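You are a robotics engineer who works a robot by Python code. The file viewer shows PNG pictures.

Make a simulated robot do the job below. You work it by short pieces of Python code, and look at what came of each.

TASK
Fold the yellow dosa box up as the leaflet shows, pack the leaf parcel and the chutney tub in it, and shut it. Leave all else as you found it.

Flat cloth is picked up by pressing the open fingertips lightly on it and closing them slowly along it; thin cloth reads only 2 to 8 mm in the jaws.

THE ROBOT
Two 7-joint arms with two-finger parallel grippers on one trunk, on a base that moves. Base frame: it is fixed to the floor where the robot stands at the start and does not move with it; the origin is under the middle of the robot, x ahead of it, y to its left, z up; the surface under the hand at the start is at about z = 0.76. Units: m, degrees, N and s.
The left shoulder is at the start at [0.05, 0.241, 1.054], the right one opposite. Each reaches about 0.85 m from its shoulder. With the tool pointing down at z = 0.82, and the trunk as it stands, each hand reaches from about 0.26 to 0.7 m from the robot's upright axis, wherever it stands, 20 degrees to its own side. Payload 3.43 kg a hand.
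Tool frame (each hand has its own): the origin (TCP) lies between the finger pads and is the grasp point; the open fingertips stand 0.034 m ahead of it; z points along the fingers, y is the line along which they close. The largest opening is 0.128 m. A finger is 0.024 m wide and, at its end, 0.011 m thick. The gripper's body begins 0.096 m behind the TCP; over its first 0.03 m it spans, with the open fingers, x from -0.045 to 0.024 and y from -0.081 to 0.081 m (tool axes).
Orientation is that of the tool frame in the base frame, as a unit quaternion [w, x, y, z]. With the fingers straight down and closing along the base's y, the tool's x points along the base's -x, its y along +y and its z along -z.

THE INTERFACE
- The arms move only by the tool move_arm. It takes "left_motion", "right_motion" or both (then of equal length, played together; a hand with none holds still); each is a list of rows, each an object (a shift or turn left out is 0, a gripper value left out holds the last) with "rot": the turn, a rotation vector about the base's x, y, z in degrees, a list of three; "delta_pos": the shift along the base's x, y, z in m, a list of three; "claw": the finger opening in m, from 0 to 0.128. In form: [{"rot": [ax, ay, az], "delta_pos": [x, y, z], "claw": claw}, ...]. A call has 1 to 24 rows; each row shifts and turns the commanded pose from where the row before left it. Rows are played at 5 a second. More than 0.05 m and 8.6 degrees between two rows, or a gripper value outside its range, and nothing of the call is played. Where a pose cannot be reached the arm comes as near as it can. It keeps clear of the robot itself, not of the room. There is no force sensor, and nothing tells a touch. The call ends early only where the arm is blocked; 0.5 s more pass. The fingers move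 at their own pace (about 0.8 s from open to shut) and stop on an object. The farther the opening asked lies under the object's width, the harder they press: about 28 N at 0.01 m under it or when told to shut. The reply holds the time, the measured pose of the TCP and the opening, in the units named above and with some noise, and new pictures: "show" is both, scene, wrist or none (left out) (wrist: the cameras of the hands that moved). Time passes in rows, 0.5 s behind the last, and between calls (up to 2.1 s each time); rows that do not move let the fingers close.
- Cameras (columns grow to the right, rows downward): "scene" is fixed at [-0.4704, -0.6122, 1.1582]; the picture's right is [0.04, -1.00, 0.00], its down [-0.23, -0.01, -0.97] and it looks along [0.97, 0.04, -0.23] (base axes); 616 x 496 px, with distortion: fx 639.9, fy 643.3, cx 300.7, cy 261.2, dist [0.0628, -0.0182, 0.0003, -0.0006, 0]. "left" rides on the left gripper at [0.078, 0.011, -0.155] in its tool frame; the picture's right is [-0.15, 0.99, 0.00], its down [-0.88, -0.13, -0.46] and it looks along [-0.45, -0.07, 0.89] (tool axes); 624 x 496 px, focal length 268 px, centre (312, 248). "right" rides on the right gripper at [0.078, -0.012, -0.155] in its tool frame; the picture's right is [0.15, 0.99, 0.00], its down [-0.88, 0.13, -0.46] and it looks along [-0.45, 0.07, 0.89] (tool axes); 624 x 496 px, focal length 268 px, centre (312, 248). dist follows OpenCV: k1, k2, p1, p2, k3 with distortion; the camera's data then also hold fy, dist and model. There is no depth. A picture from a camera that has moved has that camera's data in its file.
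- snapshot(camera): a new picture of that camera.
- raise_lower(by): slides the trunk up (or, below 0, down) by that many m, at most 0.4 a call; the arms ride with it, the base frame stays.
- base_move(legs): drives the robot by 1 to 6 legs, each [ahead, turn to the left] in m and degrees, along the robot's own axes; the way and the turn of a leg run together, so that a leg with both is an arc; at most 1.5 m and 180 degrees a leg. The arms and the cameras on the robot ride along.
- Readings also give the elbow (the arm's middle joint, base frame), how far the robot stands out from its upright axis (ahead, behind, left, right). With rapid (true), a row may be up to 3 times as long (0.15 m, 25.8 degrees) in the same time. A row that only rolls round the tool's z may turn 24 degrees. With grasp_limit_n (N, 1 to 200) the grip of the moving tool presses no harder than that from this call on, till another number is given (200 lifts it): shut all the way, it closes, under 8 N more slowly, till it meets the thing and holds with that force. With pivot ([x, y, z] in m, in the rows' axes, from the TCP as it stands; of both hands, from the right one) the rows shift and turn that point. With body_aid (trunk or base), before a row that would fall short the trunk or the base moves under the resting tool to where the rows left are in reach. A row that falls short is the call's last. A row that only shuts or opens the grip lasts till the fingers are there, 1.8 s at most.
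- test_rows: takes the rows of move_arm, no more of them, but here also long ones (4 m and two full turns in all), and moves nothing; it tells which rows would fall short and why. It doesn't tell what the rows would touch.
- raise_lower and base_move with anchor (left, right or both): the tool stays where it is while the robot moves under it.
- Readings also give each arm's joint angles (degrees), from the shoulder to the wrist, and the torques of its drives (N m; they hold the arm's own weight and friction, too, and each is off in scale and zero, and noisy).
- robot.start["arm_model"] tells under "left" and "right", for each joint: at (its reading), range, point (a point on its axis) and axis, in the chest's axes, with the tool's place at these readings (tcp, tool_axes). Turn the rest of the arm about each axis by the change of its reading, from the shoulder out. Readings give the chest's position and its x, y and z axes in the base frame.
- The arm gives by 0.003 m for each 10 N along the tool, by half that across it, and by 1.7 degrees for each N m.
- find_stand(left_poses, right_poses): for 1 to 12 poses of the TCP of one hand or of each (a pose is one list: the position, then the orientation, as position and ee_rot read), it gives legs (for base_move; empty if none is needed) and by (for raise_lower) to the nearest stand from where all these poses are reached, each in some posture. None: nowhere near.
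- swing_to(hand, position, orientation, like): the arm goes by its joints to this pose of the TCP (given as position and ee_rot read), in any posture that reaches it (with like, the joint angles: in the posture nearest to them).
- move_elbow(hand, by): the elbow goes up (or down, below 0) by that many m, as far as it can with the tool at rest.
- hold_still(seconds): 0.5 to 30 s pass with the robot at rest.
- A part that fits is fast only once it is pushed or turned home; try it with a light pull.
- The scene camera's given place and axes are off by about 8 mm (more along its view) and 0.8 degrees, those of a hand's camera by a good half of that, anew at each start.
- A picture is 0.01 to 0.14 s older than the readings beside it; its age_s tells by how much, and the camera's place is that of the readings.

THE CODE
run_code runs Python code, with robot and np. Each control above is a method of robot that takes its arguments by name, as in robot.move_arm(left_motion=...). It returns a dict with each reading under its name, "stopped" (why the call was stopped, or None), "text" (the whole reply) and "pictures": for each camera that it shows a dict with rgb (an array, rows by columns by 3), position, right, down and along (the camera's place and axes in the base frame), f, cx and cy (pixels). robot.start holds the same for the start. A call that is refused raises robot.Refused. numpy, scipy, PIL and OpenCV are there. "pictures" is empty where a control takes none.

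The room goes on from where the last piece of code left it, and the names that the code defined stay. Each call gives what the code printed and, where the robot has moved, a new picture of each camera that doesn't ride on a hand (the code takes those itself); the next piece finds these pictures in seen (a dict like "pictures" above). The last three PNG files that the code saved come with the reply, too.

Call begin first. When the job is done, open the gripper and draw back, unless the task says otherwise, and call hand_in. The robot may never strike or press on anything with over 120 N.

Request:
begin()

```text
The code runs in /workdir/runs/start0.
time_s: 0.0
left_position: [0.4179, 0.3354, 0.993]
left_ee_rot: [0.0, 0.0, 1.0, 0.0]
left_opening: 0.1279
left_joint angles: [103.9, 61.6, -75.1, 100.8, -77.4, 115.2, -137.1]
left_joint torques: [12.07, -2.31, 5.95, -1.04, 0.07, 0.08, 0.14]
left_elbow: [0.2102, 0.5066, 1.0969]
right_position: [0.1699, -0.6029, 1.0046]
right_ee_rot: [0.0, 0.0, 1.0, 0.0]
right_opening: 0.1279
right_joint angles: [113.0, 16.7, 66.9, 99.6, 65.2, 101.0, 56.8]
right_joint torques: [6.19, -4.48, -6.28, -1.76, -0.01, 0.04, -0.04]
right_elbow: [0.3152, -0.3468, 1.1762]
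trunk travel left (down, up): [-0.225, 0.176]
robot x, y, heading: [0.0018, -0.0034, -0.1]
stands out: [0.467, 0.28, 0.571, 0.684]
chest position: [-0.0002, -0.0001, 1.0531]
chest axes: [[1.0, 0.0, 0.0], [0.0, 1.0, 0.0], [0.0, 0.0, 1.0]]
at 0 s; pictures: scene
```

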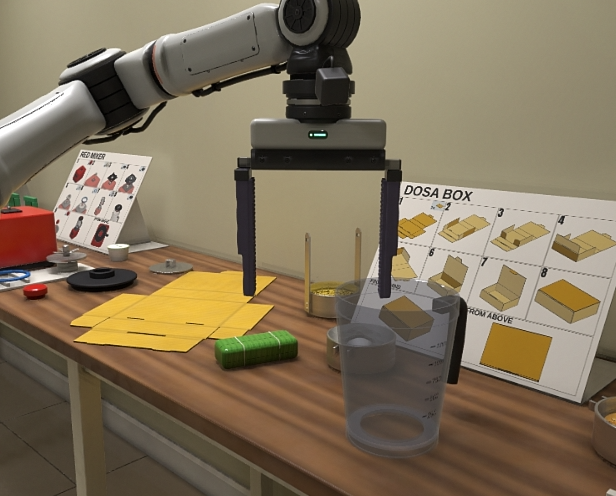

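```python
from PIL import Image
import json
print(robot.start.keys())
print(json.dumps(robot.start['arm_model'],default=str)[:3000])
def save(p,name,scale=1):
    im=Image.fromarray(p['rgb'])
    if scale!=1: im=im.resize((int(im.width*scale),int(im.height*scale)),Image.LANCZOS)
    im.save(name)
for c in ['left','right','scene']:
    r=robot.snapshot(camera=c)
    p=r['pictures'][c]
    print({k:v for k,v in p.items() if k!='rgb'})
    save(p,c+'.png',2)
```

```text
dict_keys(['stopped', 'text', 'time_s', 'left_position', 'left_ee_rot', 'left_opening', 'left_joint angles', 'left_joint torques', 'left_elbow', 'right_position', 'right_ee_rot', 'right_opening', 'right_joint angles', 'right_joint torques', 'right_elbow', 'trunk travel left (down, up)', 'robot x, y, heading', 'stands out', 'chest position', 'chest axes', 'pictures', 'arm_model'])
{"left": {"at": [103.91, 61.6, -75.06, 100.77, -77.41, 115.16, -137.12], "range": [[-66.0, 170.0], [-23.0, 147.0], [-147.0, 147.0], [2.0, 144.0], [-164.0, 164.0], [-115.0, 115.0], [-172.0, 172.0]], "point": [[0.05, 0.1767, 0.0], [0.05, 0.2411, 0.0], [0.0929, 0.323, 0.0106], [0.2084, 0.5046, 0.0445], [0.284, 0.4611, 0.0893], [0.4193, 0.3355, 0.1761], [0.4193, 0.3355, 0.1211]], "axis": [[0.0, -1.0, 0.0], [-0.2404, 0.0, 0.9707], [-0.4617, -0.8796, -0.1144], [0.4524, -0.1226, -0.8833], [-0.6633, 0.6158, -0.4252], [0.6804, 0.7328, 0.0], [-0.0001, 0.0, 1.0]], "slides": [false, false, false, false, false, false, false], "tcp": [0.4193, 0.3354, -0.0599], "tool_axes": [[-1.0, 0.0, -0.0001], [0.0, 1.0, 0.0], [0.0001, 0.0, -1.0]]}, "right": {"at": [113.03, 16.69, 66.95, 99.56, 65.16, 101.01, 56.81], "range": [[-66.0, 170.0], [-23.0, 147.0], [-147.0, 147.0], [2.0, 144.0], [-164.0, 164.0], [-115.0, 115.0], [-172.0, 172.0]], "point": [[0.05, -0.1768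, 0.0], [0.05, -0.2412, 0.0], [0.132, -0.2679, 0.0348], [0.3154, -0.3478, 0.1213], [0.2798, -0.4353, 0.1479], [0.1702, -0.6028, 0.1869], [0.1702, -0.6028, 0.1319]], "axis": [[0.0, -1.0, 0.0], [0.3912, 0.0, -0.9203], [0.8815, -0.2872, 0.3747], [0.2565, -0.3751, -0.8908], [-0.5373, -0.8214, 0.1912], [0.8369, -0.5474, -0.0001], [-0.0001, -0.0001, -1.0]], "slides": [false, false, false, false, false, false, false], "tcp": [0.1702, -0.6028, -0.0491], "tool_axes": [[-1.0, 0.0, 0.0001], [0.0, 1.0, -0.0001], [-0.0001, -0.0001, -1.0]]}}
{'position': array([0.3429, 0.3479, 1.1486]), 'right': array([1.475e-01, 9.890e-01, 7.000e-04]), 'down': array([ 0.8798, -0.1315,  0.4568]), 'along': array([ 0.4519, -0.0667, -0.8896]), 'f': 268.1, 'cx': 312.0, 'cy': 248.0, 'age_s': 0.029}
{'position': array([ 0.0915, -0.6138,  1.1589]), 'right': array([-1.454e-01,  9.893e-01, -3.000e-04]), 'down': array([0.8806, 0.1296, 0.4557]), 'along': array([ 0.451 ,  0.066 , -0.8901]), 'f': 268.1, 'cx': 312.0, 'cy': 248.0, 'age_s': 0.042}
{'position': array([-0.4704, -0.6122,  1.1582]), 'right': array([ 0.0389, -0.9992,  0.    ]), 'down': array([-0.2323, -0.009 , -0.9726]), 'along': array([ 0.9719,  0.0378, -0.2325]), 'f': 639.9, 'cx': 300.7, 'cy': 261.2, 'fy': 643.3, 'dist': array([ 0.0628, -0.0182,  0.0003, -0.0006,  0.    ]), 'model': 'radial', 'age_s': 0.049}
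at 0 s; pictures: left.png, right.png, scene.png
```

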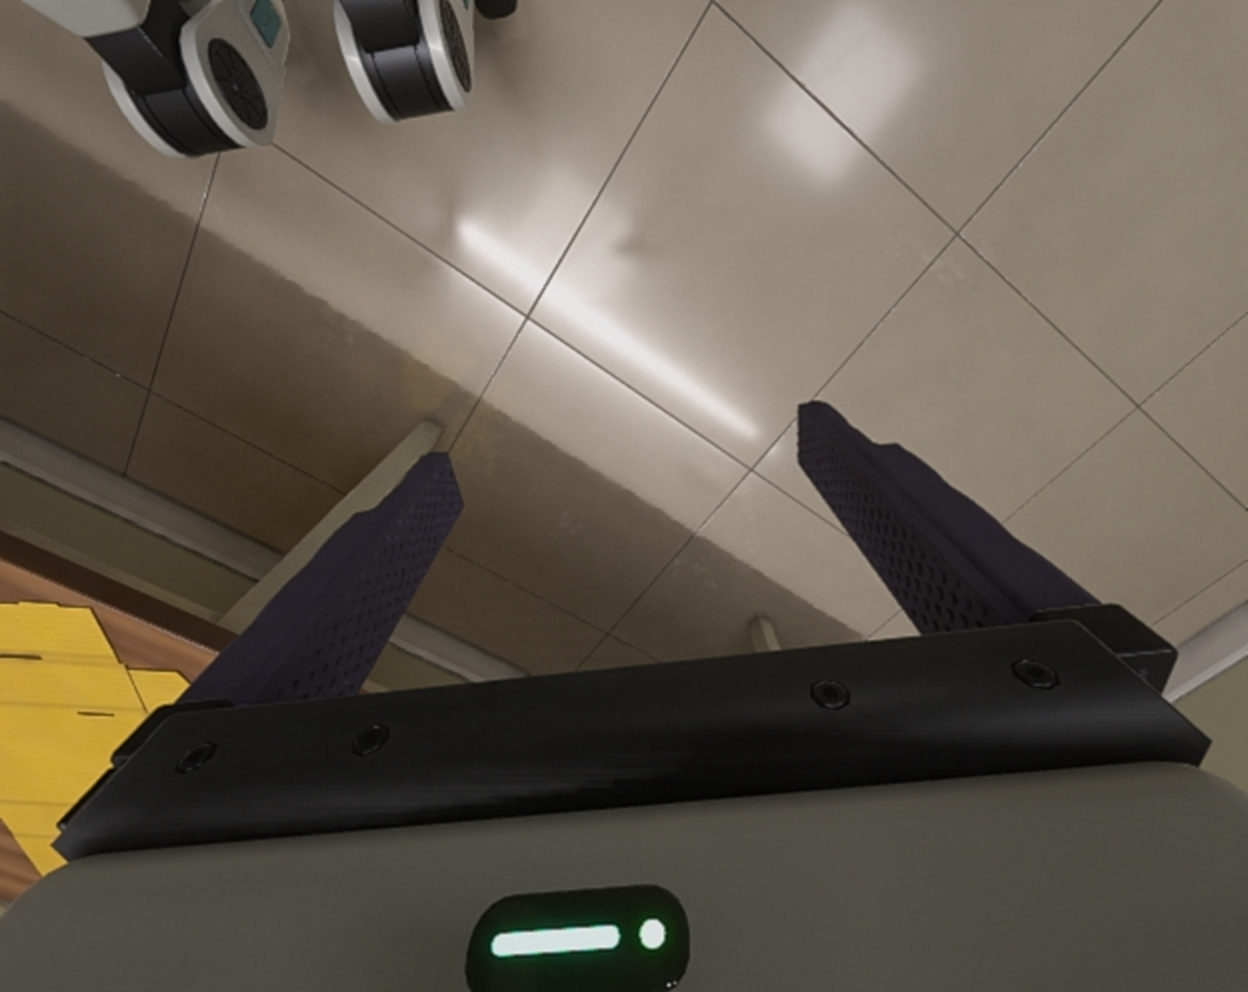

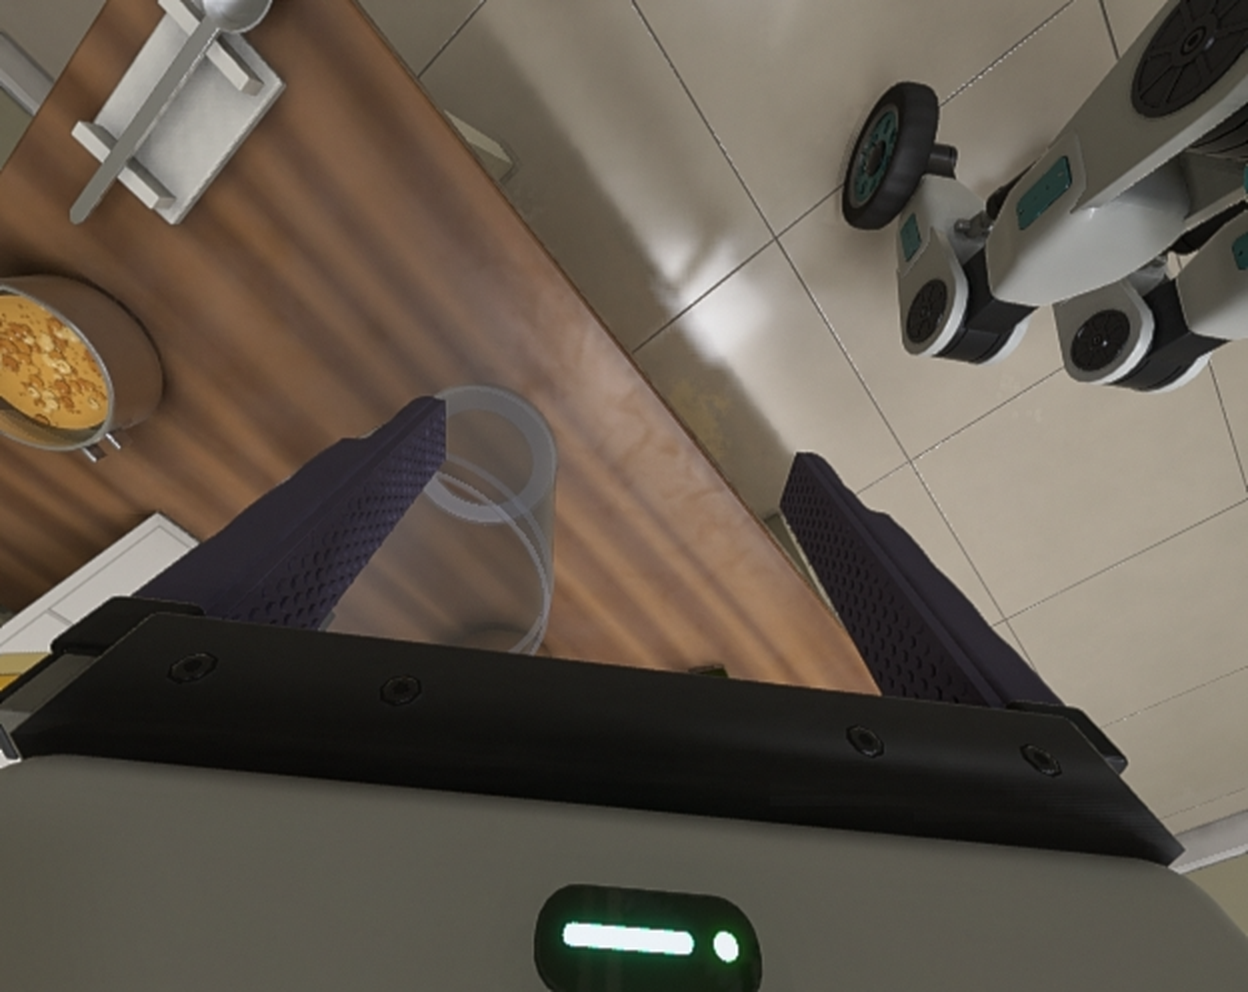

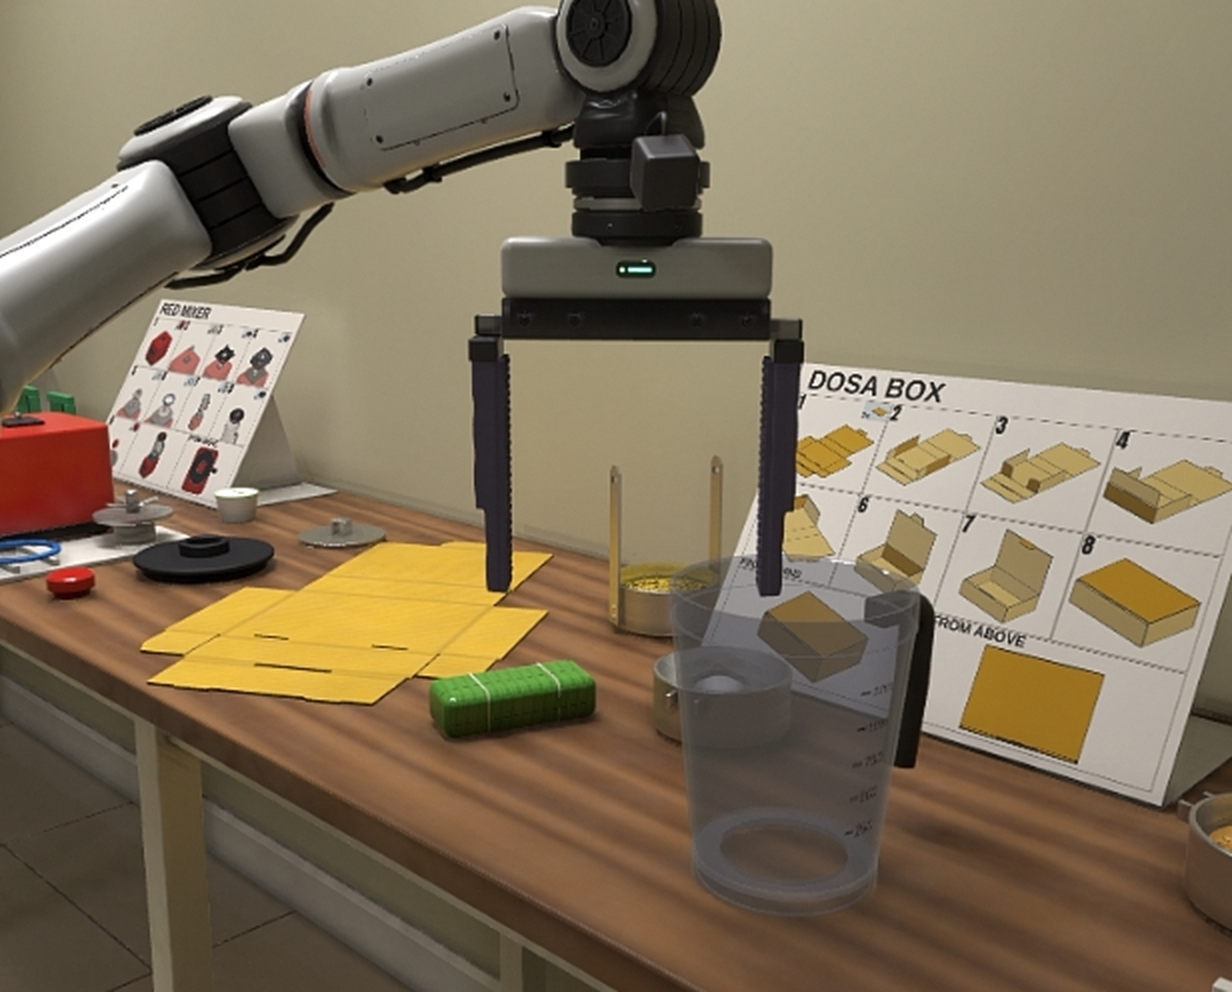

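```python
import cv2
from scipy.spatial.transform import Rotation as R
def ray(p,u,v):
    if 'dist' in p:
        K=np.array([[p['f'],0,p['cx']],[0,p['fy'],p['cy']],[0,0,1]])
        x,y=cv2.undistortPoints(np.array([[[u,v]]],float),K,np.array(p['dist']))[0,0]
    else:
        x,y=(u-p['cx'])/p['f'],(v-p['cy'])/p['f']
    d=np.array(p['along'])+x*np.array(p['right'])+y*np.array(p['down'])
    return np.array(p['position']),d/np.linalg.norm(d)
def unp(p,u,v,z=0.76):
    o,d=ray(p,u,v); return o+d*(z-o[2])/d[2]
def proj(p,X):
    X=np.atleast_2d(X)-np.array(p['position'])
    z=X@p['along'];x=X@p['right']/z;y=X@p['down']/z
    if 'dist' in p:
        k1,k2,p1,p2,k3=p['dist'];r2=x*x+y*y;f=1+k1*r2+k2*r2*r2
        x,y=x*f+2*p1*x*y+p2*(r2+2*x*x),y*f+p1*(r2+2*y*y)+2*p2*x*y
    return np.c_[x*p['f']+p['cx'],y*p.get('fy',p['f'])+p['cy']]
np.set_printoptions(precision=4,suppress=True,linewidth=150)
S0=robot.snapshot(camera='scene')['pictures']['scene']
for n,(u,v) in dict(blankFL=(148,684),blankFR=(377,704),blankBR=(552,554),blankBL=(387,543),parcel=(515,725),jug=(785,865),tub=(237,520),edge1=(0,628),edge2=(660,985),leafR=(1165,805),leafL=(700,680),pot=(722,725),carrier=(660,620),back1=(340,490),back2=(600,565),lid=(205,570),disc=(342,540)).items():
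    print(n,unp(S0,u/2,v/2))
im=Image.fromarray(S0['rgb']).crop((340,170,616,410)).resize((276*5,240*5),Image.LANCZOS);im.save('a.png')
im=Image.fromarray(S0['rgb']).crop((50,230,320,380)).resize((270*5,150*5),Image.LANCZOS);im.save('b.png')
```

```text
blankFL [ 0.5763 -0.1758  0.76  ]
blankFR [ 0.535  -0.3846  0.76  ]
blankBR [ 1.0279 -0.4939  0.76  ]
blankBL [ 1.0735 -0.2836  0.76  ]
parcel [ 0.4935 -0.505   0.76  ]
jug [ 0.2739 -0.6993  0.76  ]
tub [ 1.1891 -0.0584  0.76  ]
edge1 [0.7261 0.0278 0.76  ]
edge2 [ 0.1418 -0.6197  0.76  ]
leafR [ 0.3727 -0.9702  0.76  ]
leafL [ 0.6019 -0.6577  0.76  ]
pot [ 0.5    -0.6717  0.76  ]
carrier [ 0.7728 -0.6234  0.76  ]
back1 [ 1.3857 -0.15    0.76  ]
back2 [ 0.98   -0.5541  0.76  ]
lid [ 0.942  -0.1001  0.76  ]
disc [ 1.0865 -0.224   0.76  ]
at 0 s; pictures: a.png, b.png
```

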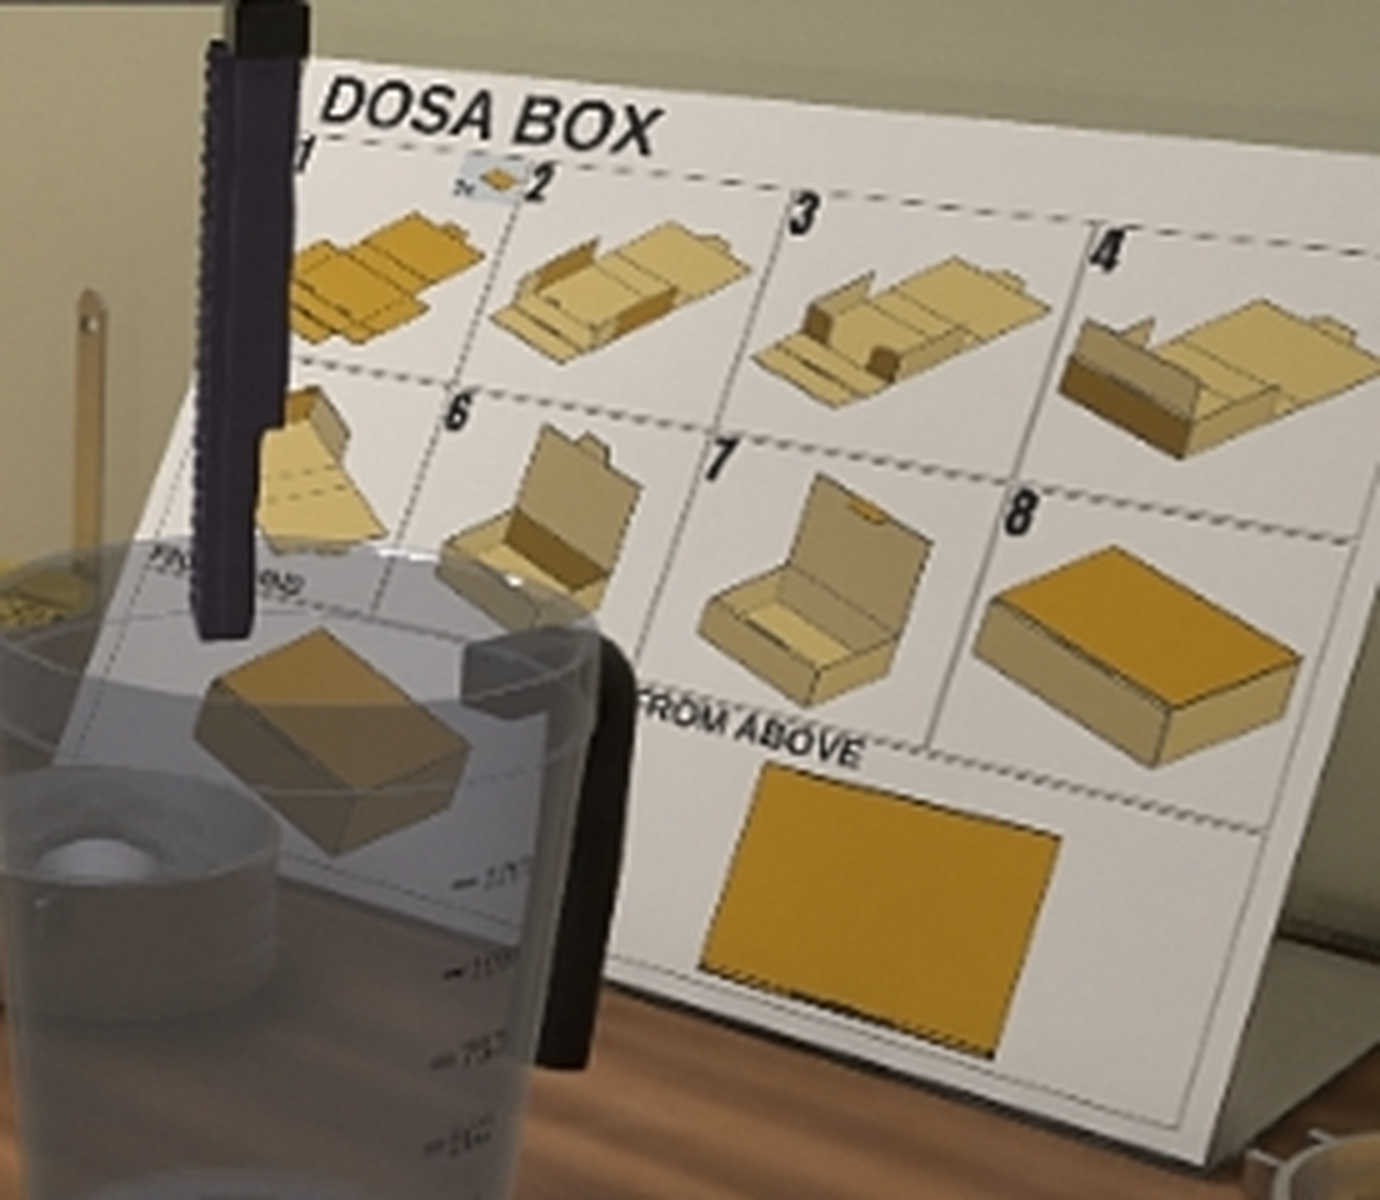

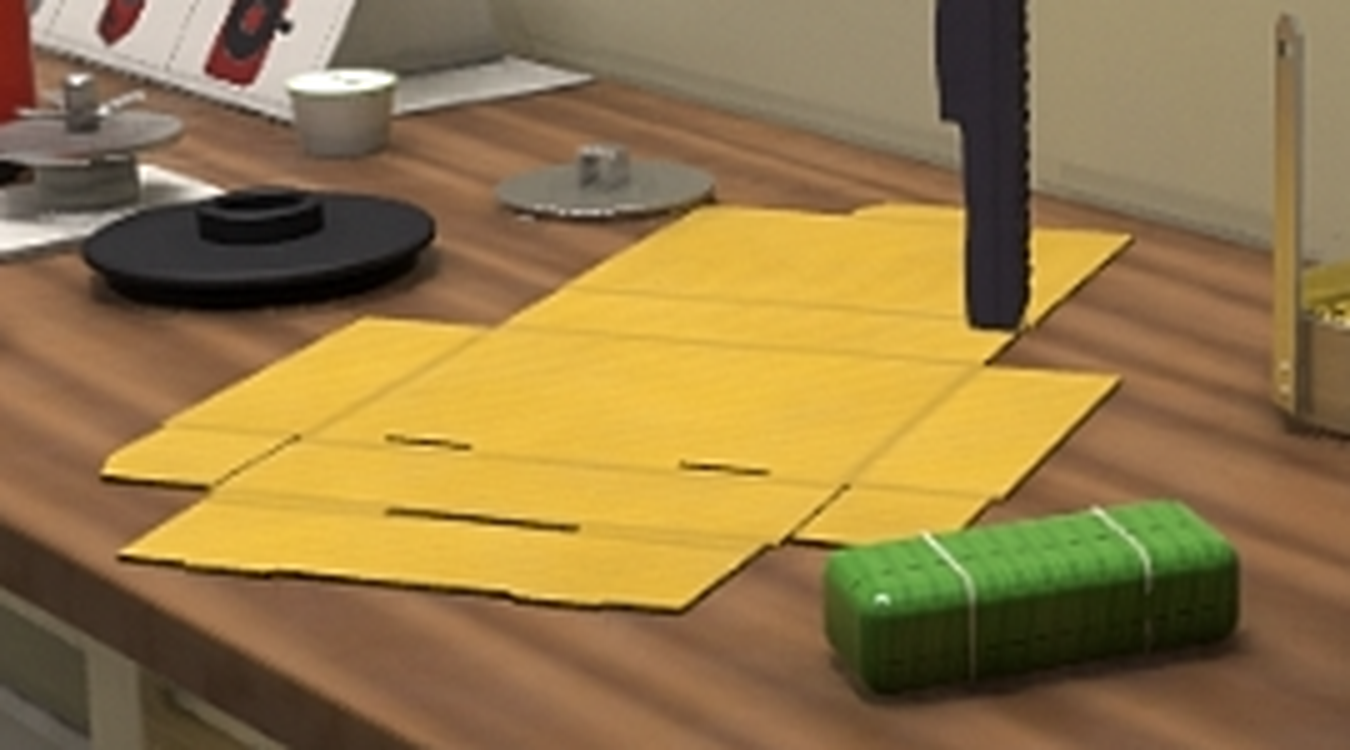

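```python
ST={}
def upd(r):
    for k,v in r.items():
        if k not in('pictures','text'): ST[k]=v
    if r.get('stopped'): print('STOPPED',r['stopped'])
    return r
def q2R(q): return R.from_quat([q[1],q[2],q[3],q[0]])
def R2q(r): x,y,z,w=r.as_quat(); return [float(w),float(x),float(y),float(z)]
def pose(h): return np.array(ST[h+'_position']),q2R(ST[h+'_ee_rot'])
DOWN=q2R([0,0,1,0])
def Rz(a): return R.from_euler('z',a,degrees=True)
def Ry(a): return R.from_euler('y',a,degrees=True)
def Rx(a): return R.from_euler('x',a,degrees=True)
def snap(c):
    r=robot.snapshot(camera=c); upd(r); return r['pictures'][c]
r=upd(robot.raise_lower(by=0.15))
print(r['text'])
```

```text
time_s: 2.4
left_position: [0.4195, 0.3353, 1.1424]
left_ee_rot: [0.0, 0.0, 1.0, 0.0]
left_opening: 0.1279
left_joint angles: [103.6, 61.7, -74.8, 100.8, -77.6, 115.2, -137.2]
left_joint torques: [13.0, -2.26, 6.23, -1.17, 0.13, 0.16, 0.09]
left_elbow: [0.2079, 0.5043, 1.2501]
right_position: [0.1705, -0.6017, 1.1539]
right_ee_rot: [0.0, 0.0, 1.0, 0.0]
right_opening: 0.1279
right_joint angles: [112.8, 16.7, 66.9, 99.7, 65.4, 101.1, 56.7]
right_joint torques: [6.53, -4.1, -6.57, -1.89, -0.06, 0.12, -0.02]
right_elbow: [0.3155, -0.3473, 1.3224]
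trunk travel left (down, up): [-0.375, 0.026]
robot x, y, heading: [0.0018, -0.0034, -0.1]
stands out: [0.468, 0.28, 0.572, 0.684]
chest position: [0.0006, 0.0001, 1.2051]
chest axes: [[1.0, 0.0, -0.0001], [0.0, 1.0, 0.0], [0.0001, 0.0, 1.0]]
at 2 s; pictures: scene
```

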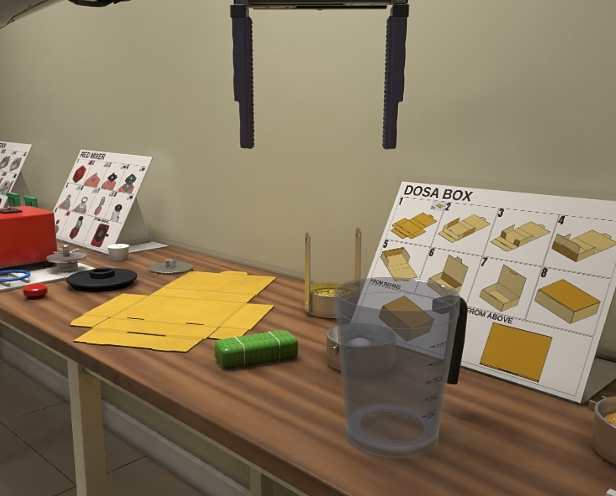

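```python
CMD={}
def sync(h=None):
    for k in ([h] if h else ['left','right']): CMD[k]=pose(k)
sync()
def mkrows(p0,r0,wps,step=0.04,astep=7.5,n=None):
    rows=[]
    for w in wps:
        p1=np.array(w[0],float) if w[0] is not None else p0
        r1=w[1] if len(w)>1 and w[1] is not None else r0
        claw=w[2] if len(w)>2 else None
        rv=(r1*r0.inv()).as_rotvec(degrees=True)
        k=max(1,int(np.ceil(np.linalg.norm(p1-p0)/step-1e-6)),int(np.ceil(np.linalg.norm(rv)/astep-1e-6))) if n is None else n
        for i in range(k):
            row={'delta_pos':((p1-p0)/k).tolist(),'rot':(rv/k).tolist()}
            if claw is not None: row['claw']=float(claw)
            rows.append(row)
        p0,r0=p1,r1
    return rows,p0,r0
def applyrows(h,rows):
    p,r=CMD[h]
    for row in rows:
        p=p+np.array(row.get('delta_pos',[0,0,0])); r=R.from_rotvec(row.get('rot',[0,0,0]),degrees=True)*r
    CMD[h]=(p,r)
def err(h):
    p,r=pose(h); return (p-CMD[h][0])*1000,(r*CMD[h][1].inv()).as_rotvec(degrees=True)
def play(L=None,Rr=None,verbose=True,**kw):
    n=max(len(L or []),len(Rr or []))
    if L and Rr:
        L=L+[{'delta_pos':[0,0,0]}]*(n-len(L)); Rr=Rr+[{'delta_pos':[0,0,0]}]*(n-len(Rr))
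    ok=True
    for i in range(0,n,24):
        a={}
        if L: a['left_motion']=L[i:i+24]
        if Rr: a['right_motion']=Rr[i:i+24]
        r=upd(robot.move_arm(**a,**kw))
        if L: applyrows('left',L[i:i+24])
        if Rr: applyrows('right',Rr[i:i+24])
        if r['stopped']:
            print(r['text'][:900]); ok=False
            for h,m in(('left',L),('right',Rr)):
                if m: sync(h)
            break
    if verbose:
        for h,m in(('left',L),('right',Rr)):
            if m:
                e=err(h); print(h,'pos',np.array(ST[h+'_position']),'err mm',e[0].round(1),'deg',e[1].round(1),'open',ST[h+'_opening'],'t',ST['time_s'])
    return ok
def go(h,*wps,step=0.04,astep=7.5,**kw):
    rows,_,_=mkrows(*CMD[h],wps,step,astep)
    return play(**({'L':rows} if h=='left' else {'Rr':rows}),**kw)
def test(h,*wps):
    rows,_,_=mkrows(*CMD[h],wps,n=1)
    return robot.test_rows(**{h+'_motion':rows})['text']
CAMP={'left':np.array([0.078,0.011,-0.155]),'right':np.array([0.078,-0.012,-0.155])}
def ori(zdir,xhint):
    z=np.array(zdir,float);z/=np.linalg.norm(z);x=np.array(xhint,float);x=x-z*(x@z);x/=np.linalg.norm(x)
    return R.from_matrix(np.c_[x,np.cross(z,x),z])
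def swing(h,p,r,like=None):
    kw={} if like is None else {'like':like}
    rr=upd(robot.swing_to(hand=h,position=[float(v) for v in p],orientation=R2q(r),**kw)); CMD[h]=(np.array(p,float),r)
    print(h,'swing',err(h),ST[h+'_joint angles'],ST[h+'_elbow'])
    return rr
# leaflet centre about (0.53,-0.87,0.87); look from above-front
Rt=Rz(-48)*Ry(-25)*DOWN
print(Rt.as_matrix())
print(test('right',([0.38,-0.68,1.10],Rt)))
```

```text
[[-0.6064  0.7431  0.2828]
 [ 0.6735  0.6691 -0.3141]
 [-0.4226  0.     -0.9063]]
every row is in reach
at 2 s; pictures: scene
```

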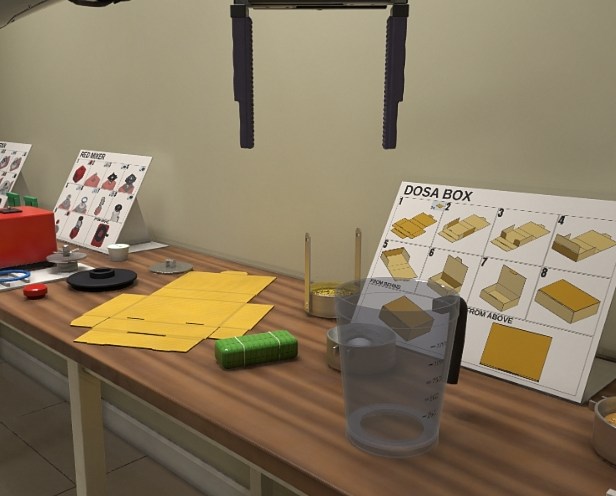

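```python
go('right',([0.42,-0.72,1.10],Rt))
p=snap('right');save(p,'a.png',2)
```

```text
right pos [ 0.4216 -0.719   1.1009] err mm [1.6 1.  0.9] deg [ 0.   0.2 -0.3] open 0.1279 t 4.5
at 4 s; pictures: scene, a.png
```

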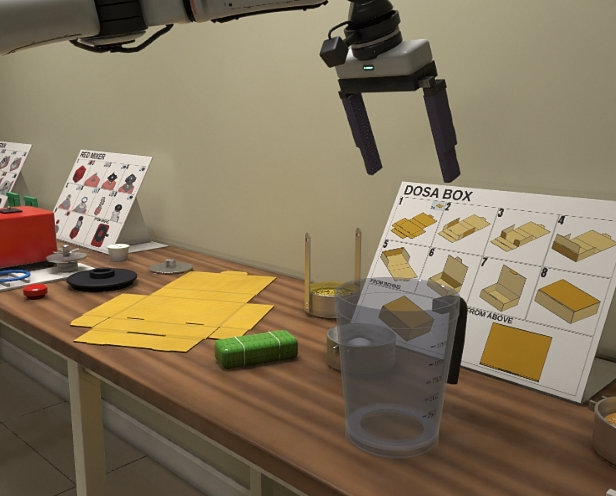

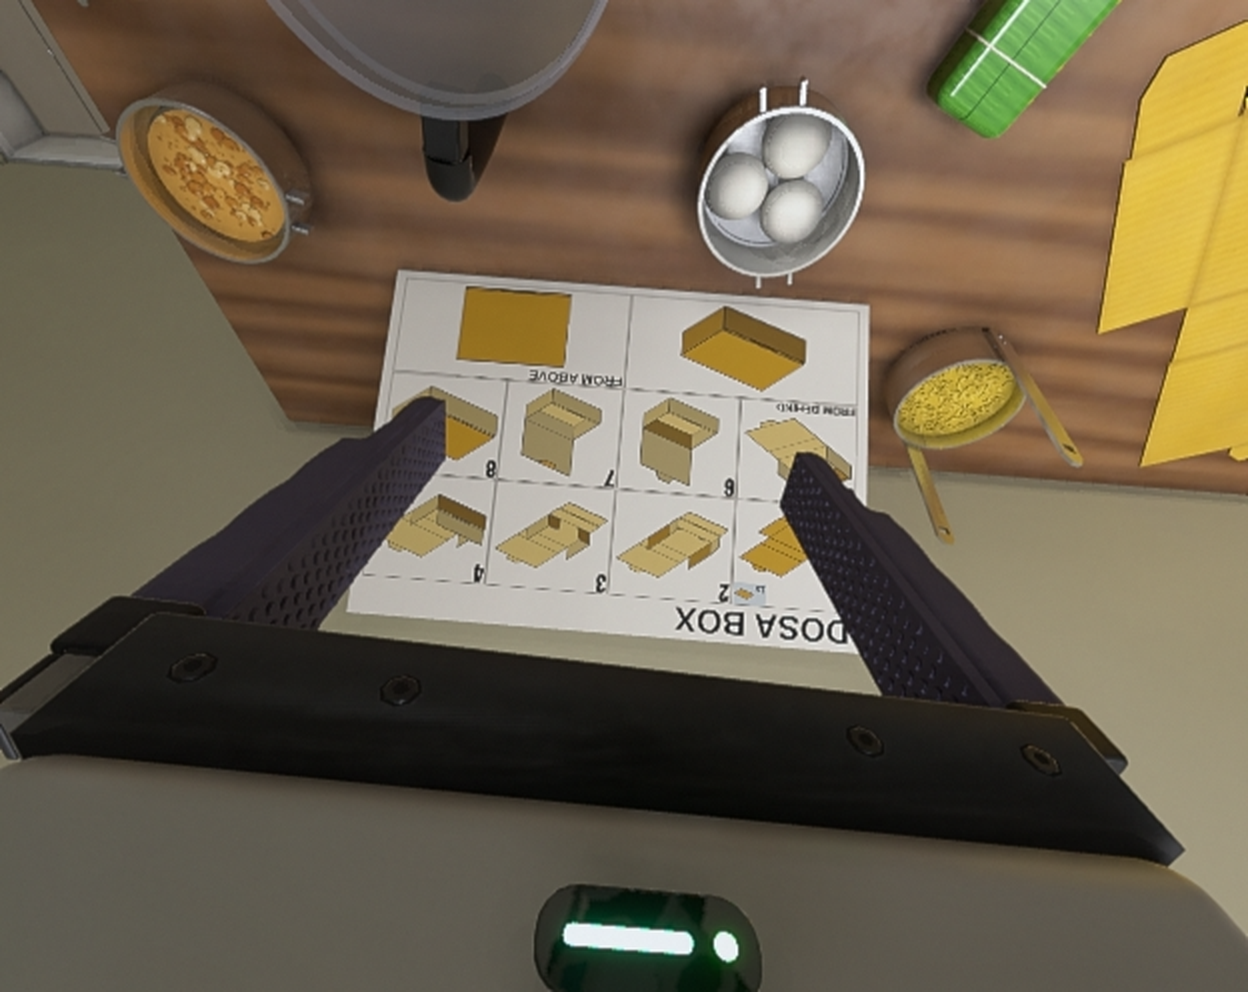

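```python
Rt=Rz(-46)*Ry(-48)*DOWN
print(test('right',([0.49,-0.76,1.075],Rt)))
go('right',([0.49,-0.76,1.075],Rt))
def avg(c,n=4):
    ps=[snap(c) for i in range(n)]
    p=dict(ps[-1]);p['rgb']=np.mean([q['rgb'].astype(float) for q in ps],0).round().astype(np.uint8)
    for k in('position','right','down','along'): p[k]=np.mean([q[k] for q in ps],0)
    return p
p=avg('right');
Image.fromarray(p['rgb']).rotate(180).crop((100,220,520,496)).resize((420*3,276*3),Image.LANCZOS).save('a.png')
s=avg('scene')
Image.fromarray(s['rgb']).crop((360,175,520,345)).resize((160*7,170*7),Image.LANCZOS).save('b.png')
```

```text
every row is in reach
right pos [ 0.4918 -0.7636  1.0758] err mm [ 1.8 -3.6  0.8] deg [ 0.1 -0.3 -0.2] open 0.1279 t 5.7
at 6 s; pictures: scene, a.png, b.png
```

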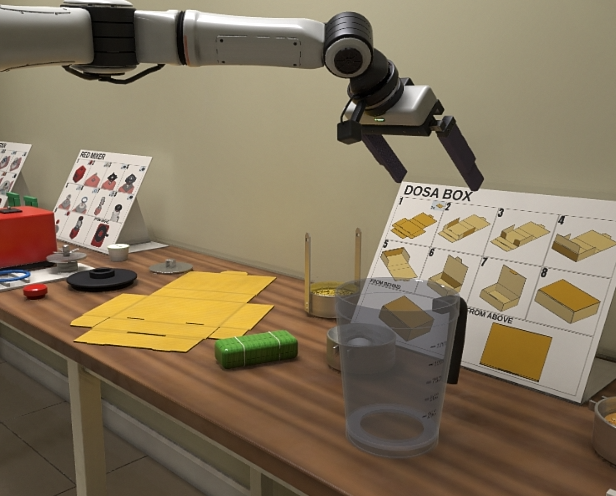

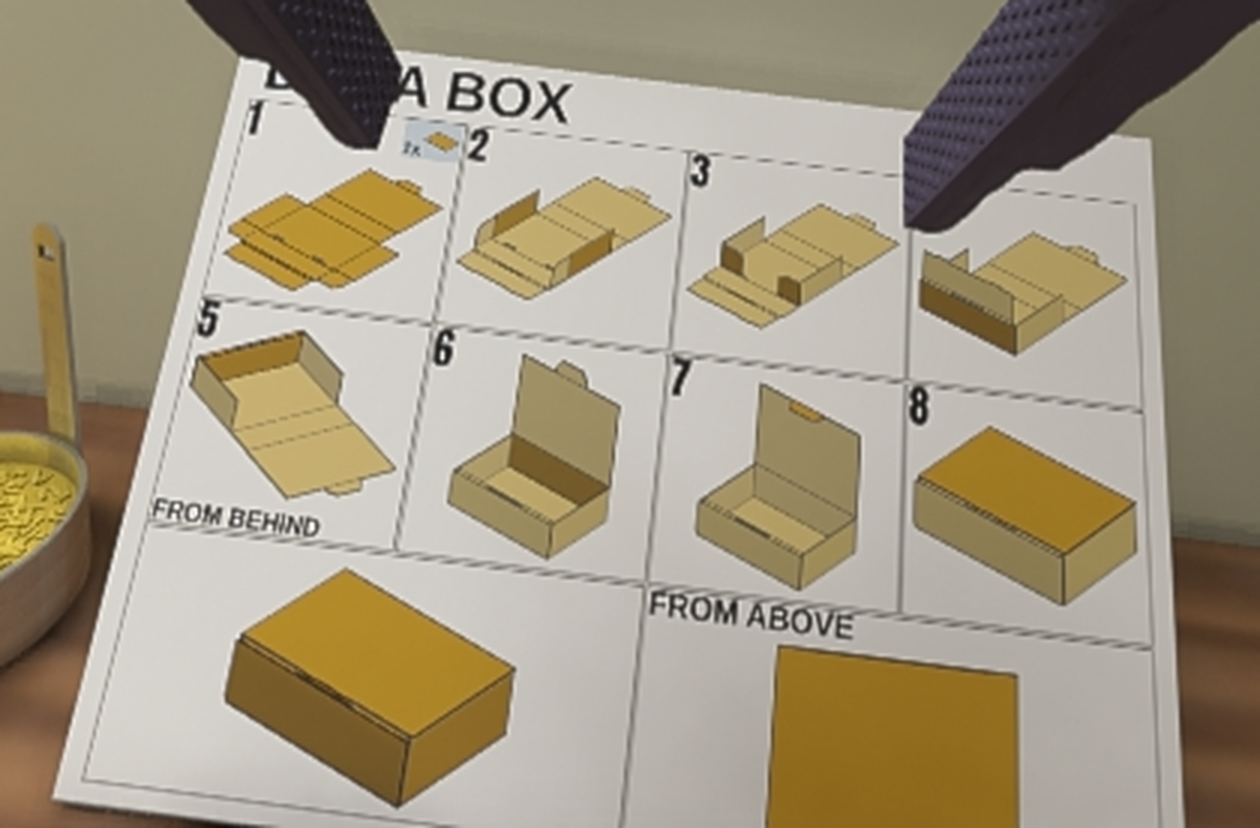

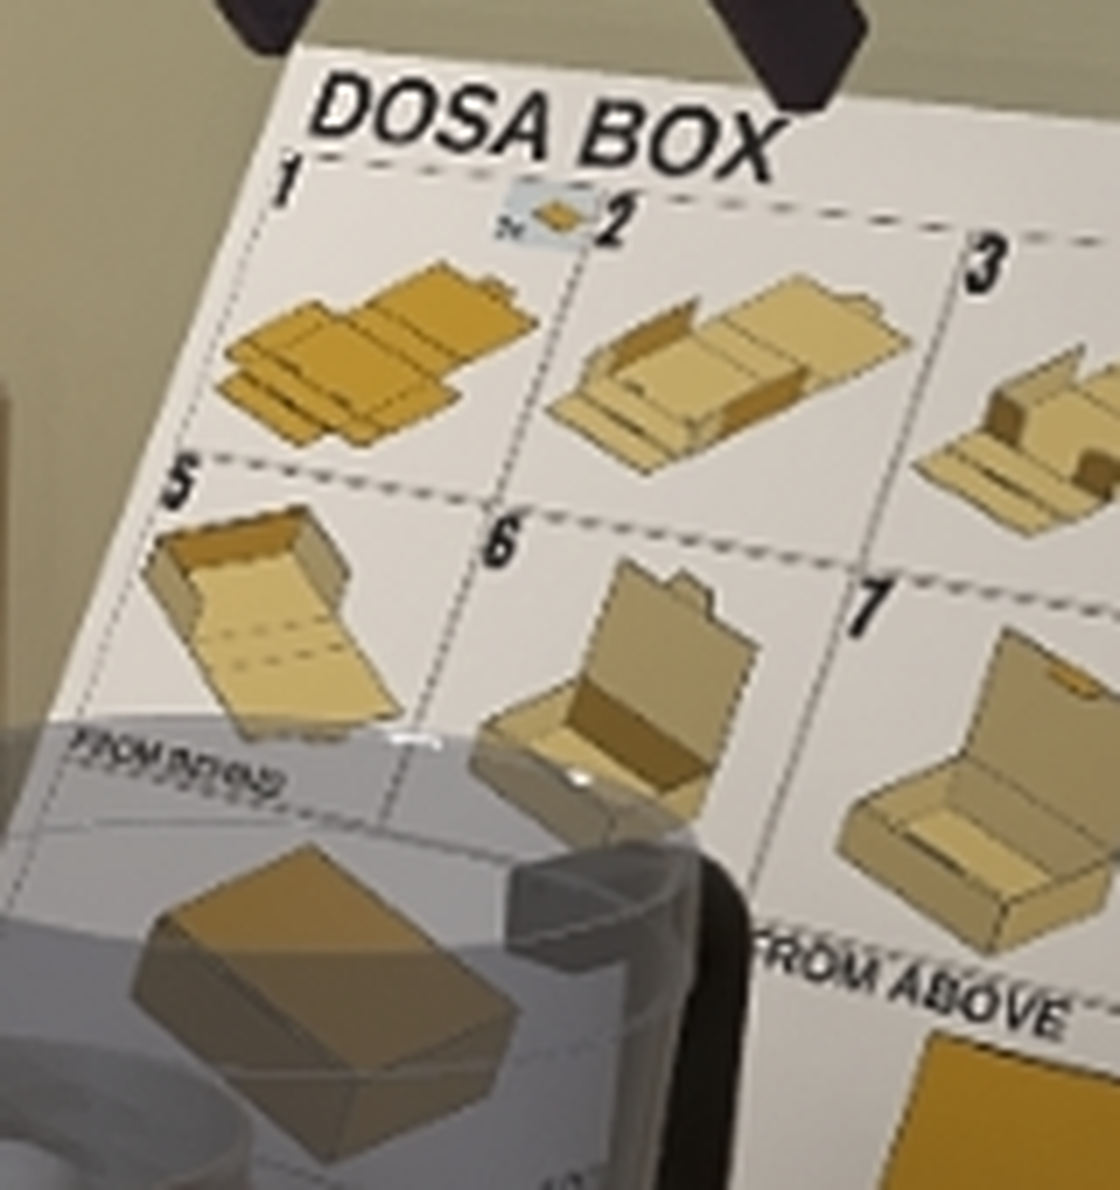

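```python
Rt=Rz(-15)*Ry(-12)*DOWN
go('right',([0.45,-0.65,1.12],Rz(-35)*Ry(-30)*DOWN),([0.66,-0.31,1.10],Rt))
P1=avg('right');save(P1,'a.png',2)
```

```text
right pos [ 0.6587 -0.3098  1.1   ] err mm [-1.3  0.2 -0. ] deg [ 0.2  0.2 -0. ] open 0.1279 t 9.1
at 9 s; pictures: scene, a.png
```

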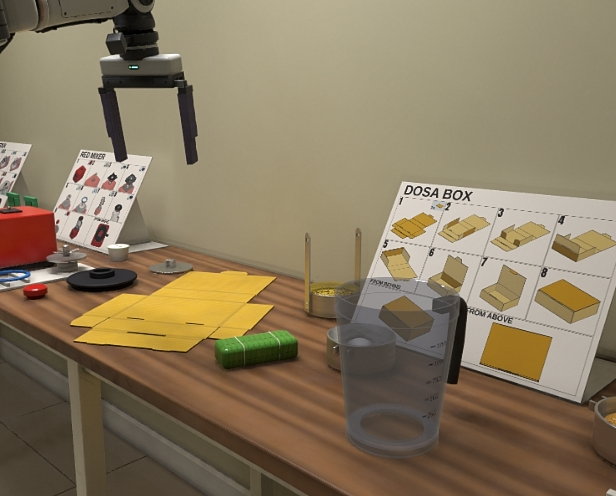

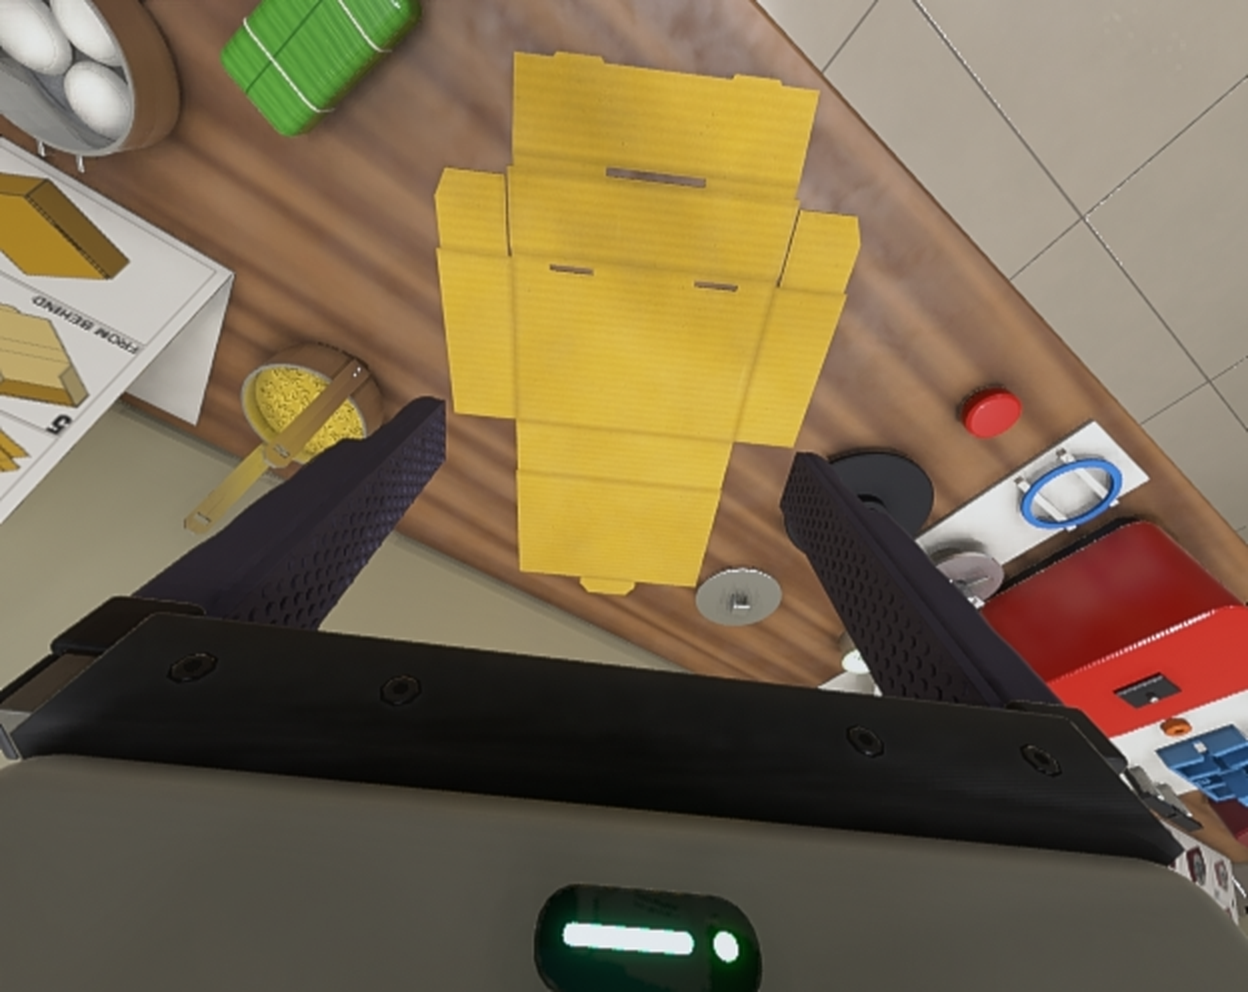

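```python
def ortho(p,c,yaw,w,h,res=0.0005,z=0.76,grid=0.05):
    # image up = heading yaw, centre c
    f=np.array([np.cos(np.radians(yaw)),np.sin(np.radians(yaw)),0]);l=np.array([-f[1],f[0],0])
    W,H=int(w/res),int(h/res)
    uu,vv=np.meshgrid(np.arange(W),np.arange(H))
    X=np.array([c[0],c[1],z])+((H/2-vv)*res)[...,None]*f+((W/2-uu)*res)[...,None]*l
    px=proj(p,X.reshape(-1,3)).reshape(H,W,2).astype(np.float32)
    im=cv2.remap(p['rgb'],px[...,0],px[...,1],cv2.INTER_CUBIC)
    if grid:
        for k in range(-40,41):
            a=k*grid
            v=int(round(H/2-a/res));u=int(round(W/2-a/res))
            if 0<=v<H: cv2.line(im,(0,v),(12,v),(0,0,255),1);cv2.putText(im,'%d'%round(a*1000),(14,v+4),0,0.45,(0,0,255),1)
            if 0<=u<W: cv2.line(im,(u,0),(u,12),(0,0,255),1);cv2.putText(im,'%d'%round(a*1000),(u-12,26),0,0.45,(0,0,255),1)
    return im
def sv(im,n): Image.fromarray(im).save(n)
go('right',([0.70,-0.32,0.97],Rz(-13)*Ry(-15)*DOWN))
P2=avg('right')
go('right',([0.66,-0.15,1.0],Rz(-35)*Ry(-15)*DOWN))
P3=avg('right')
save(P2,'a.png',2);save(P3,'b.png',2)
sv(ortho(P1,(0.8,-0.33),-12,0.9,0.8,0.0007),'c.png')
```

```text
right pos [ 0.6985 -0.3208  0.9725] err mm [-1.5 -0.8  2.5] deg [ 0.   0.1 -0.2] open 0.1279 t 10.4
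right pos [ 0.6947 -0.2938  0.979 ] err mm [  34.7 -143.8  -21. ] deg [ 0.  -0.1 18.5] open 0.1279 t 11.0
at 11 s; pictures: scene, a.png, b.png, c.png
```

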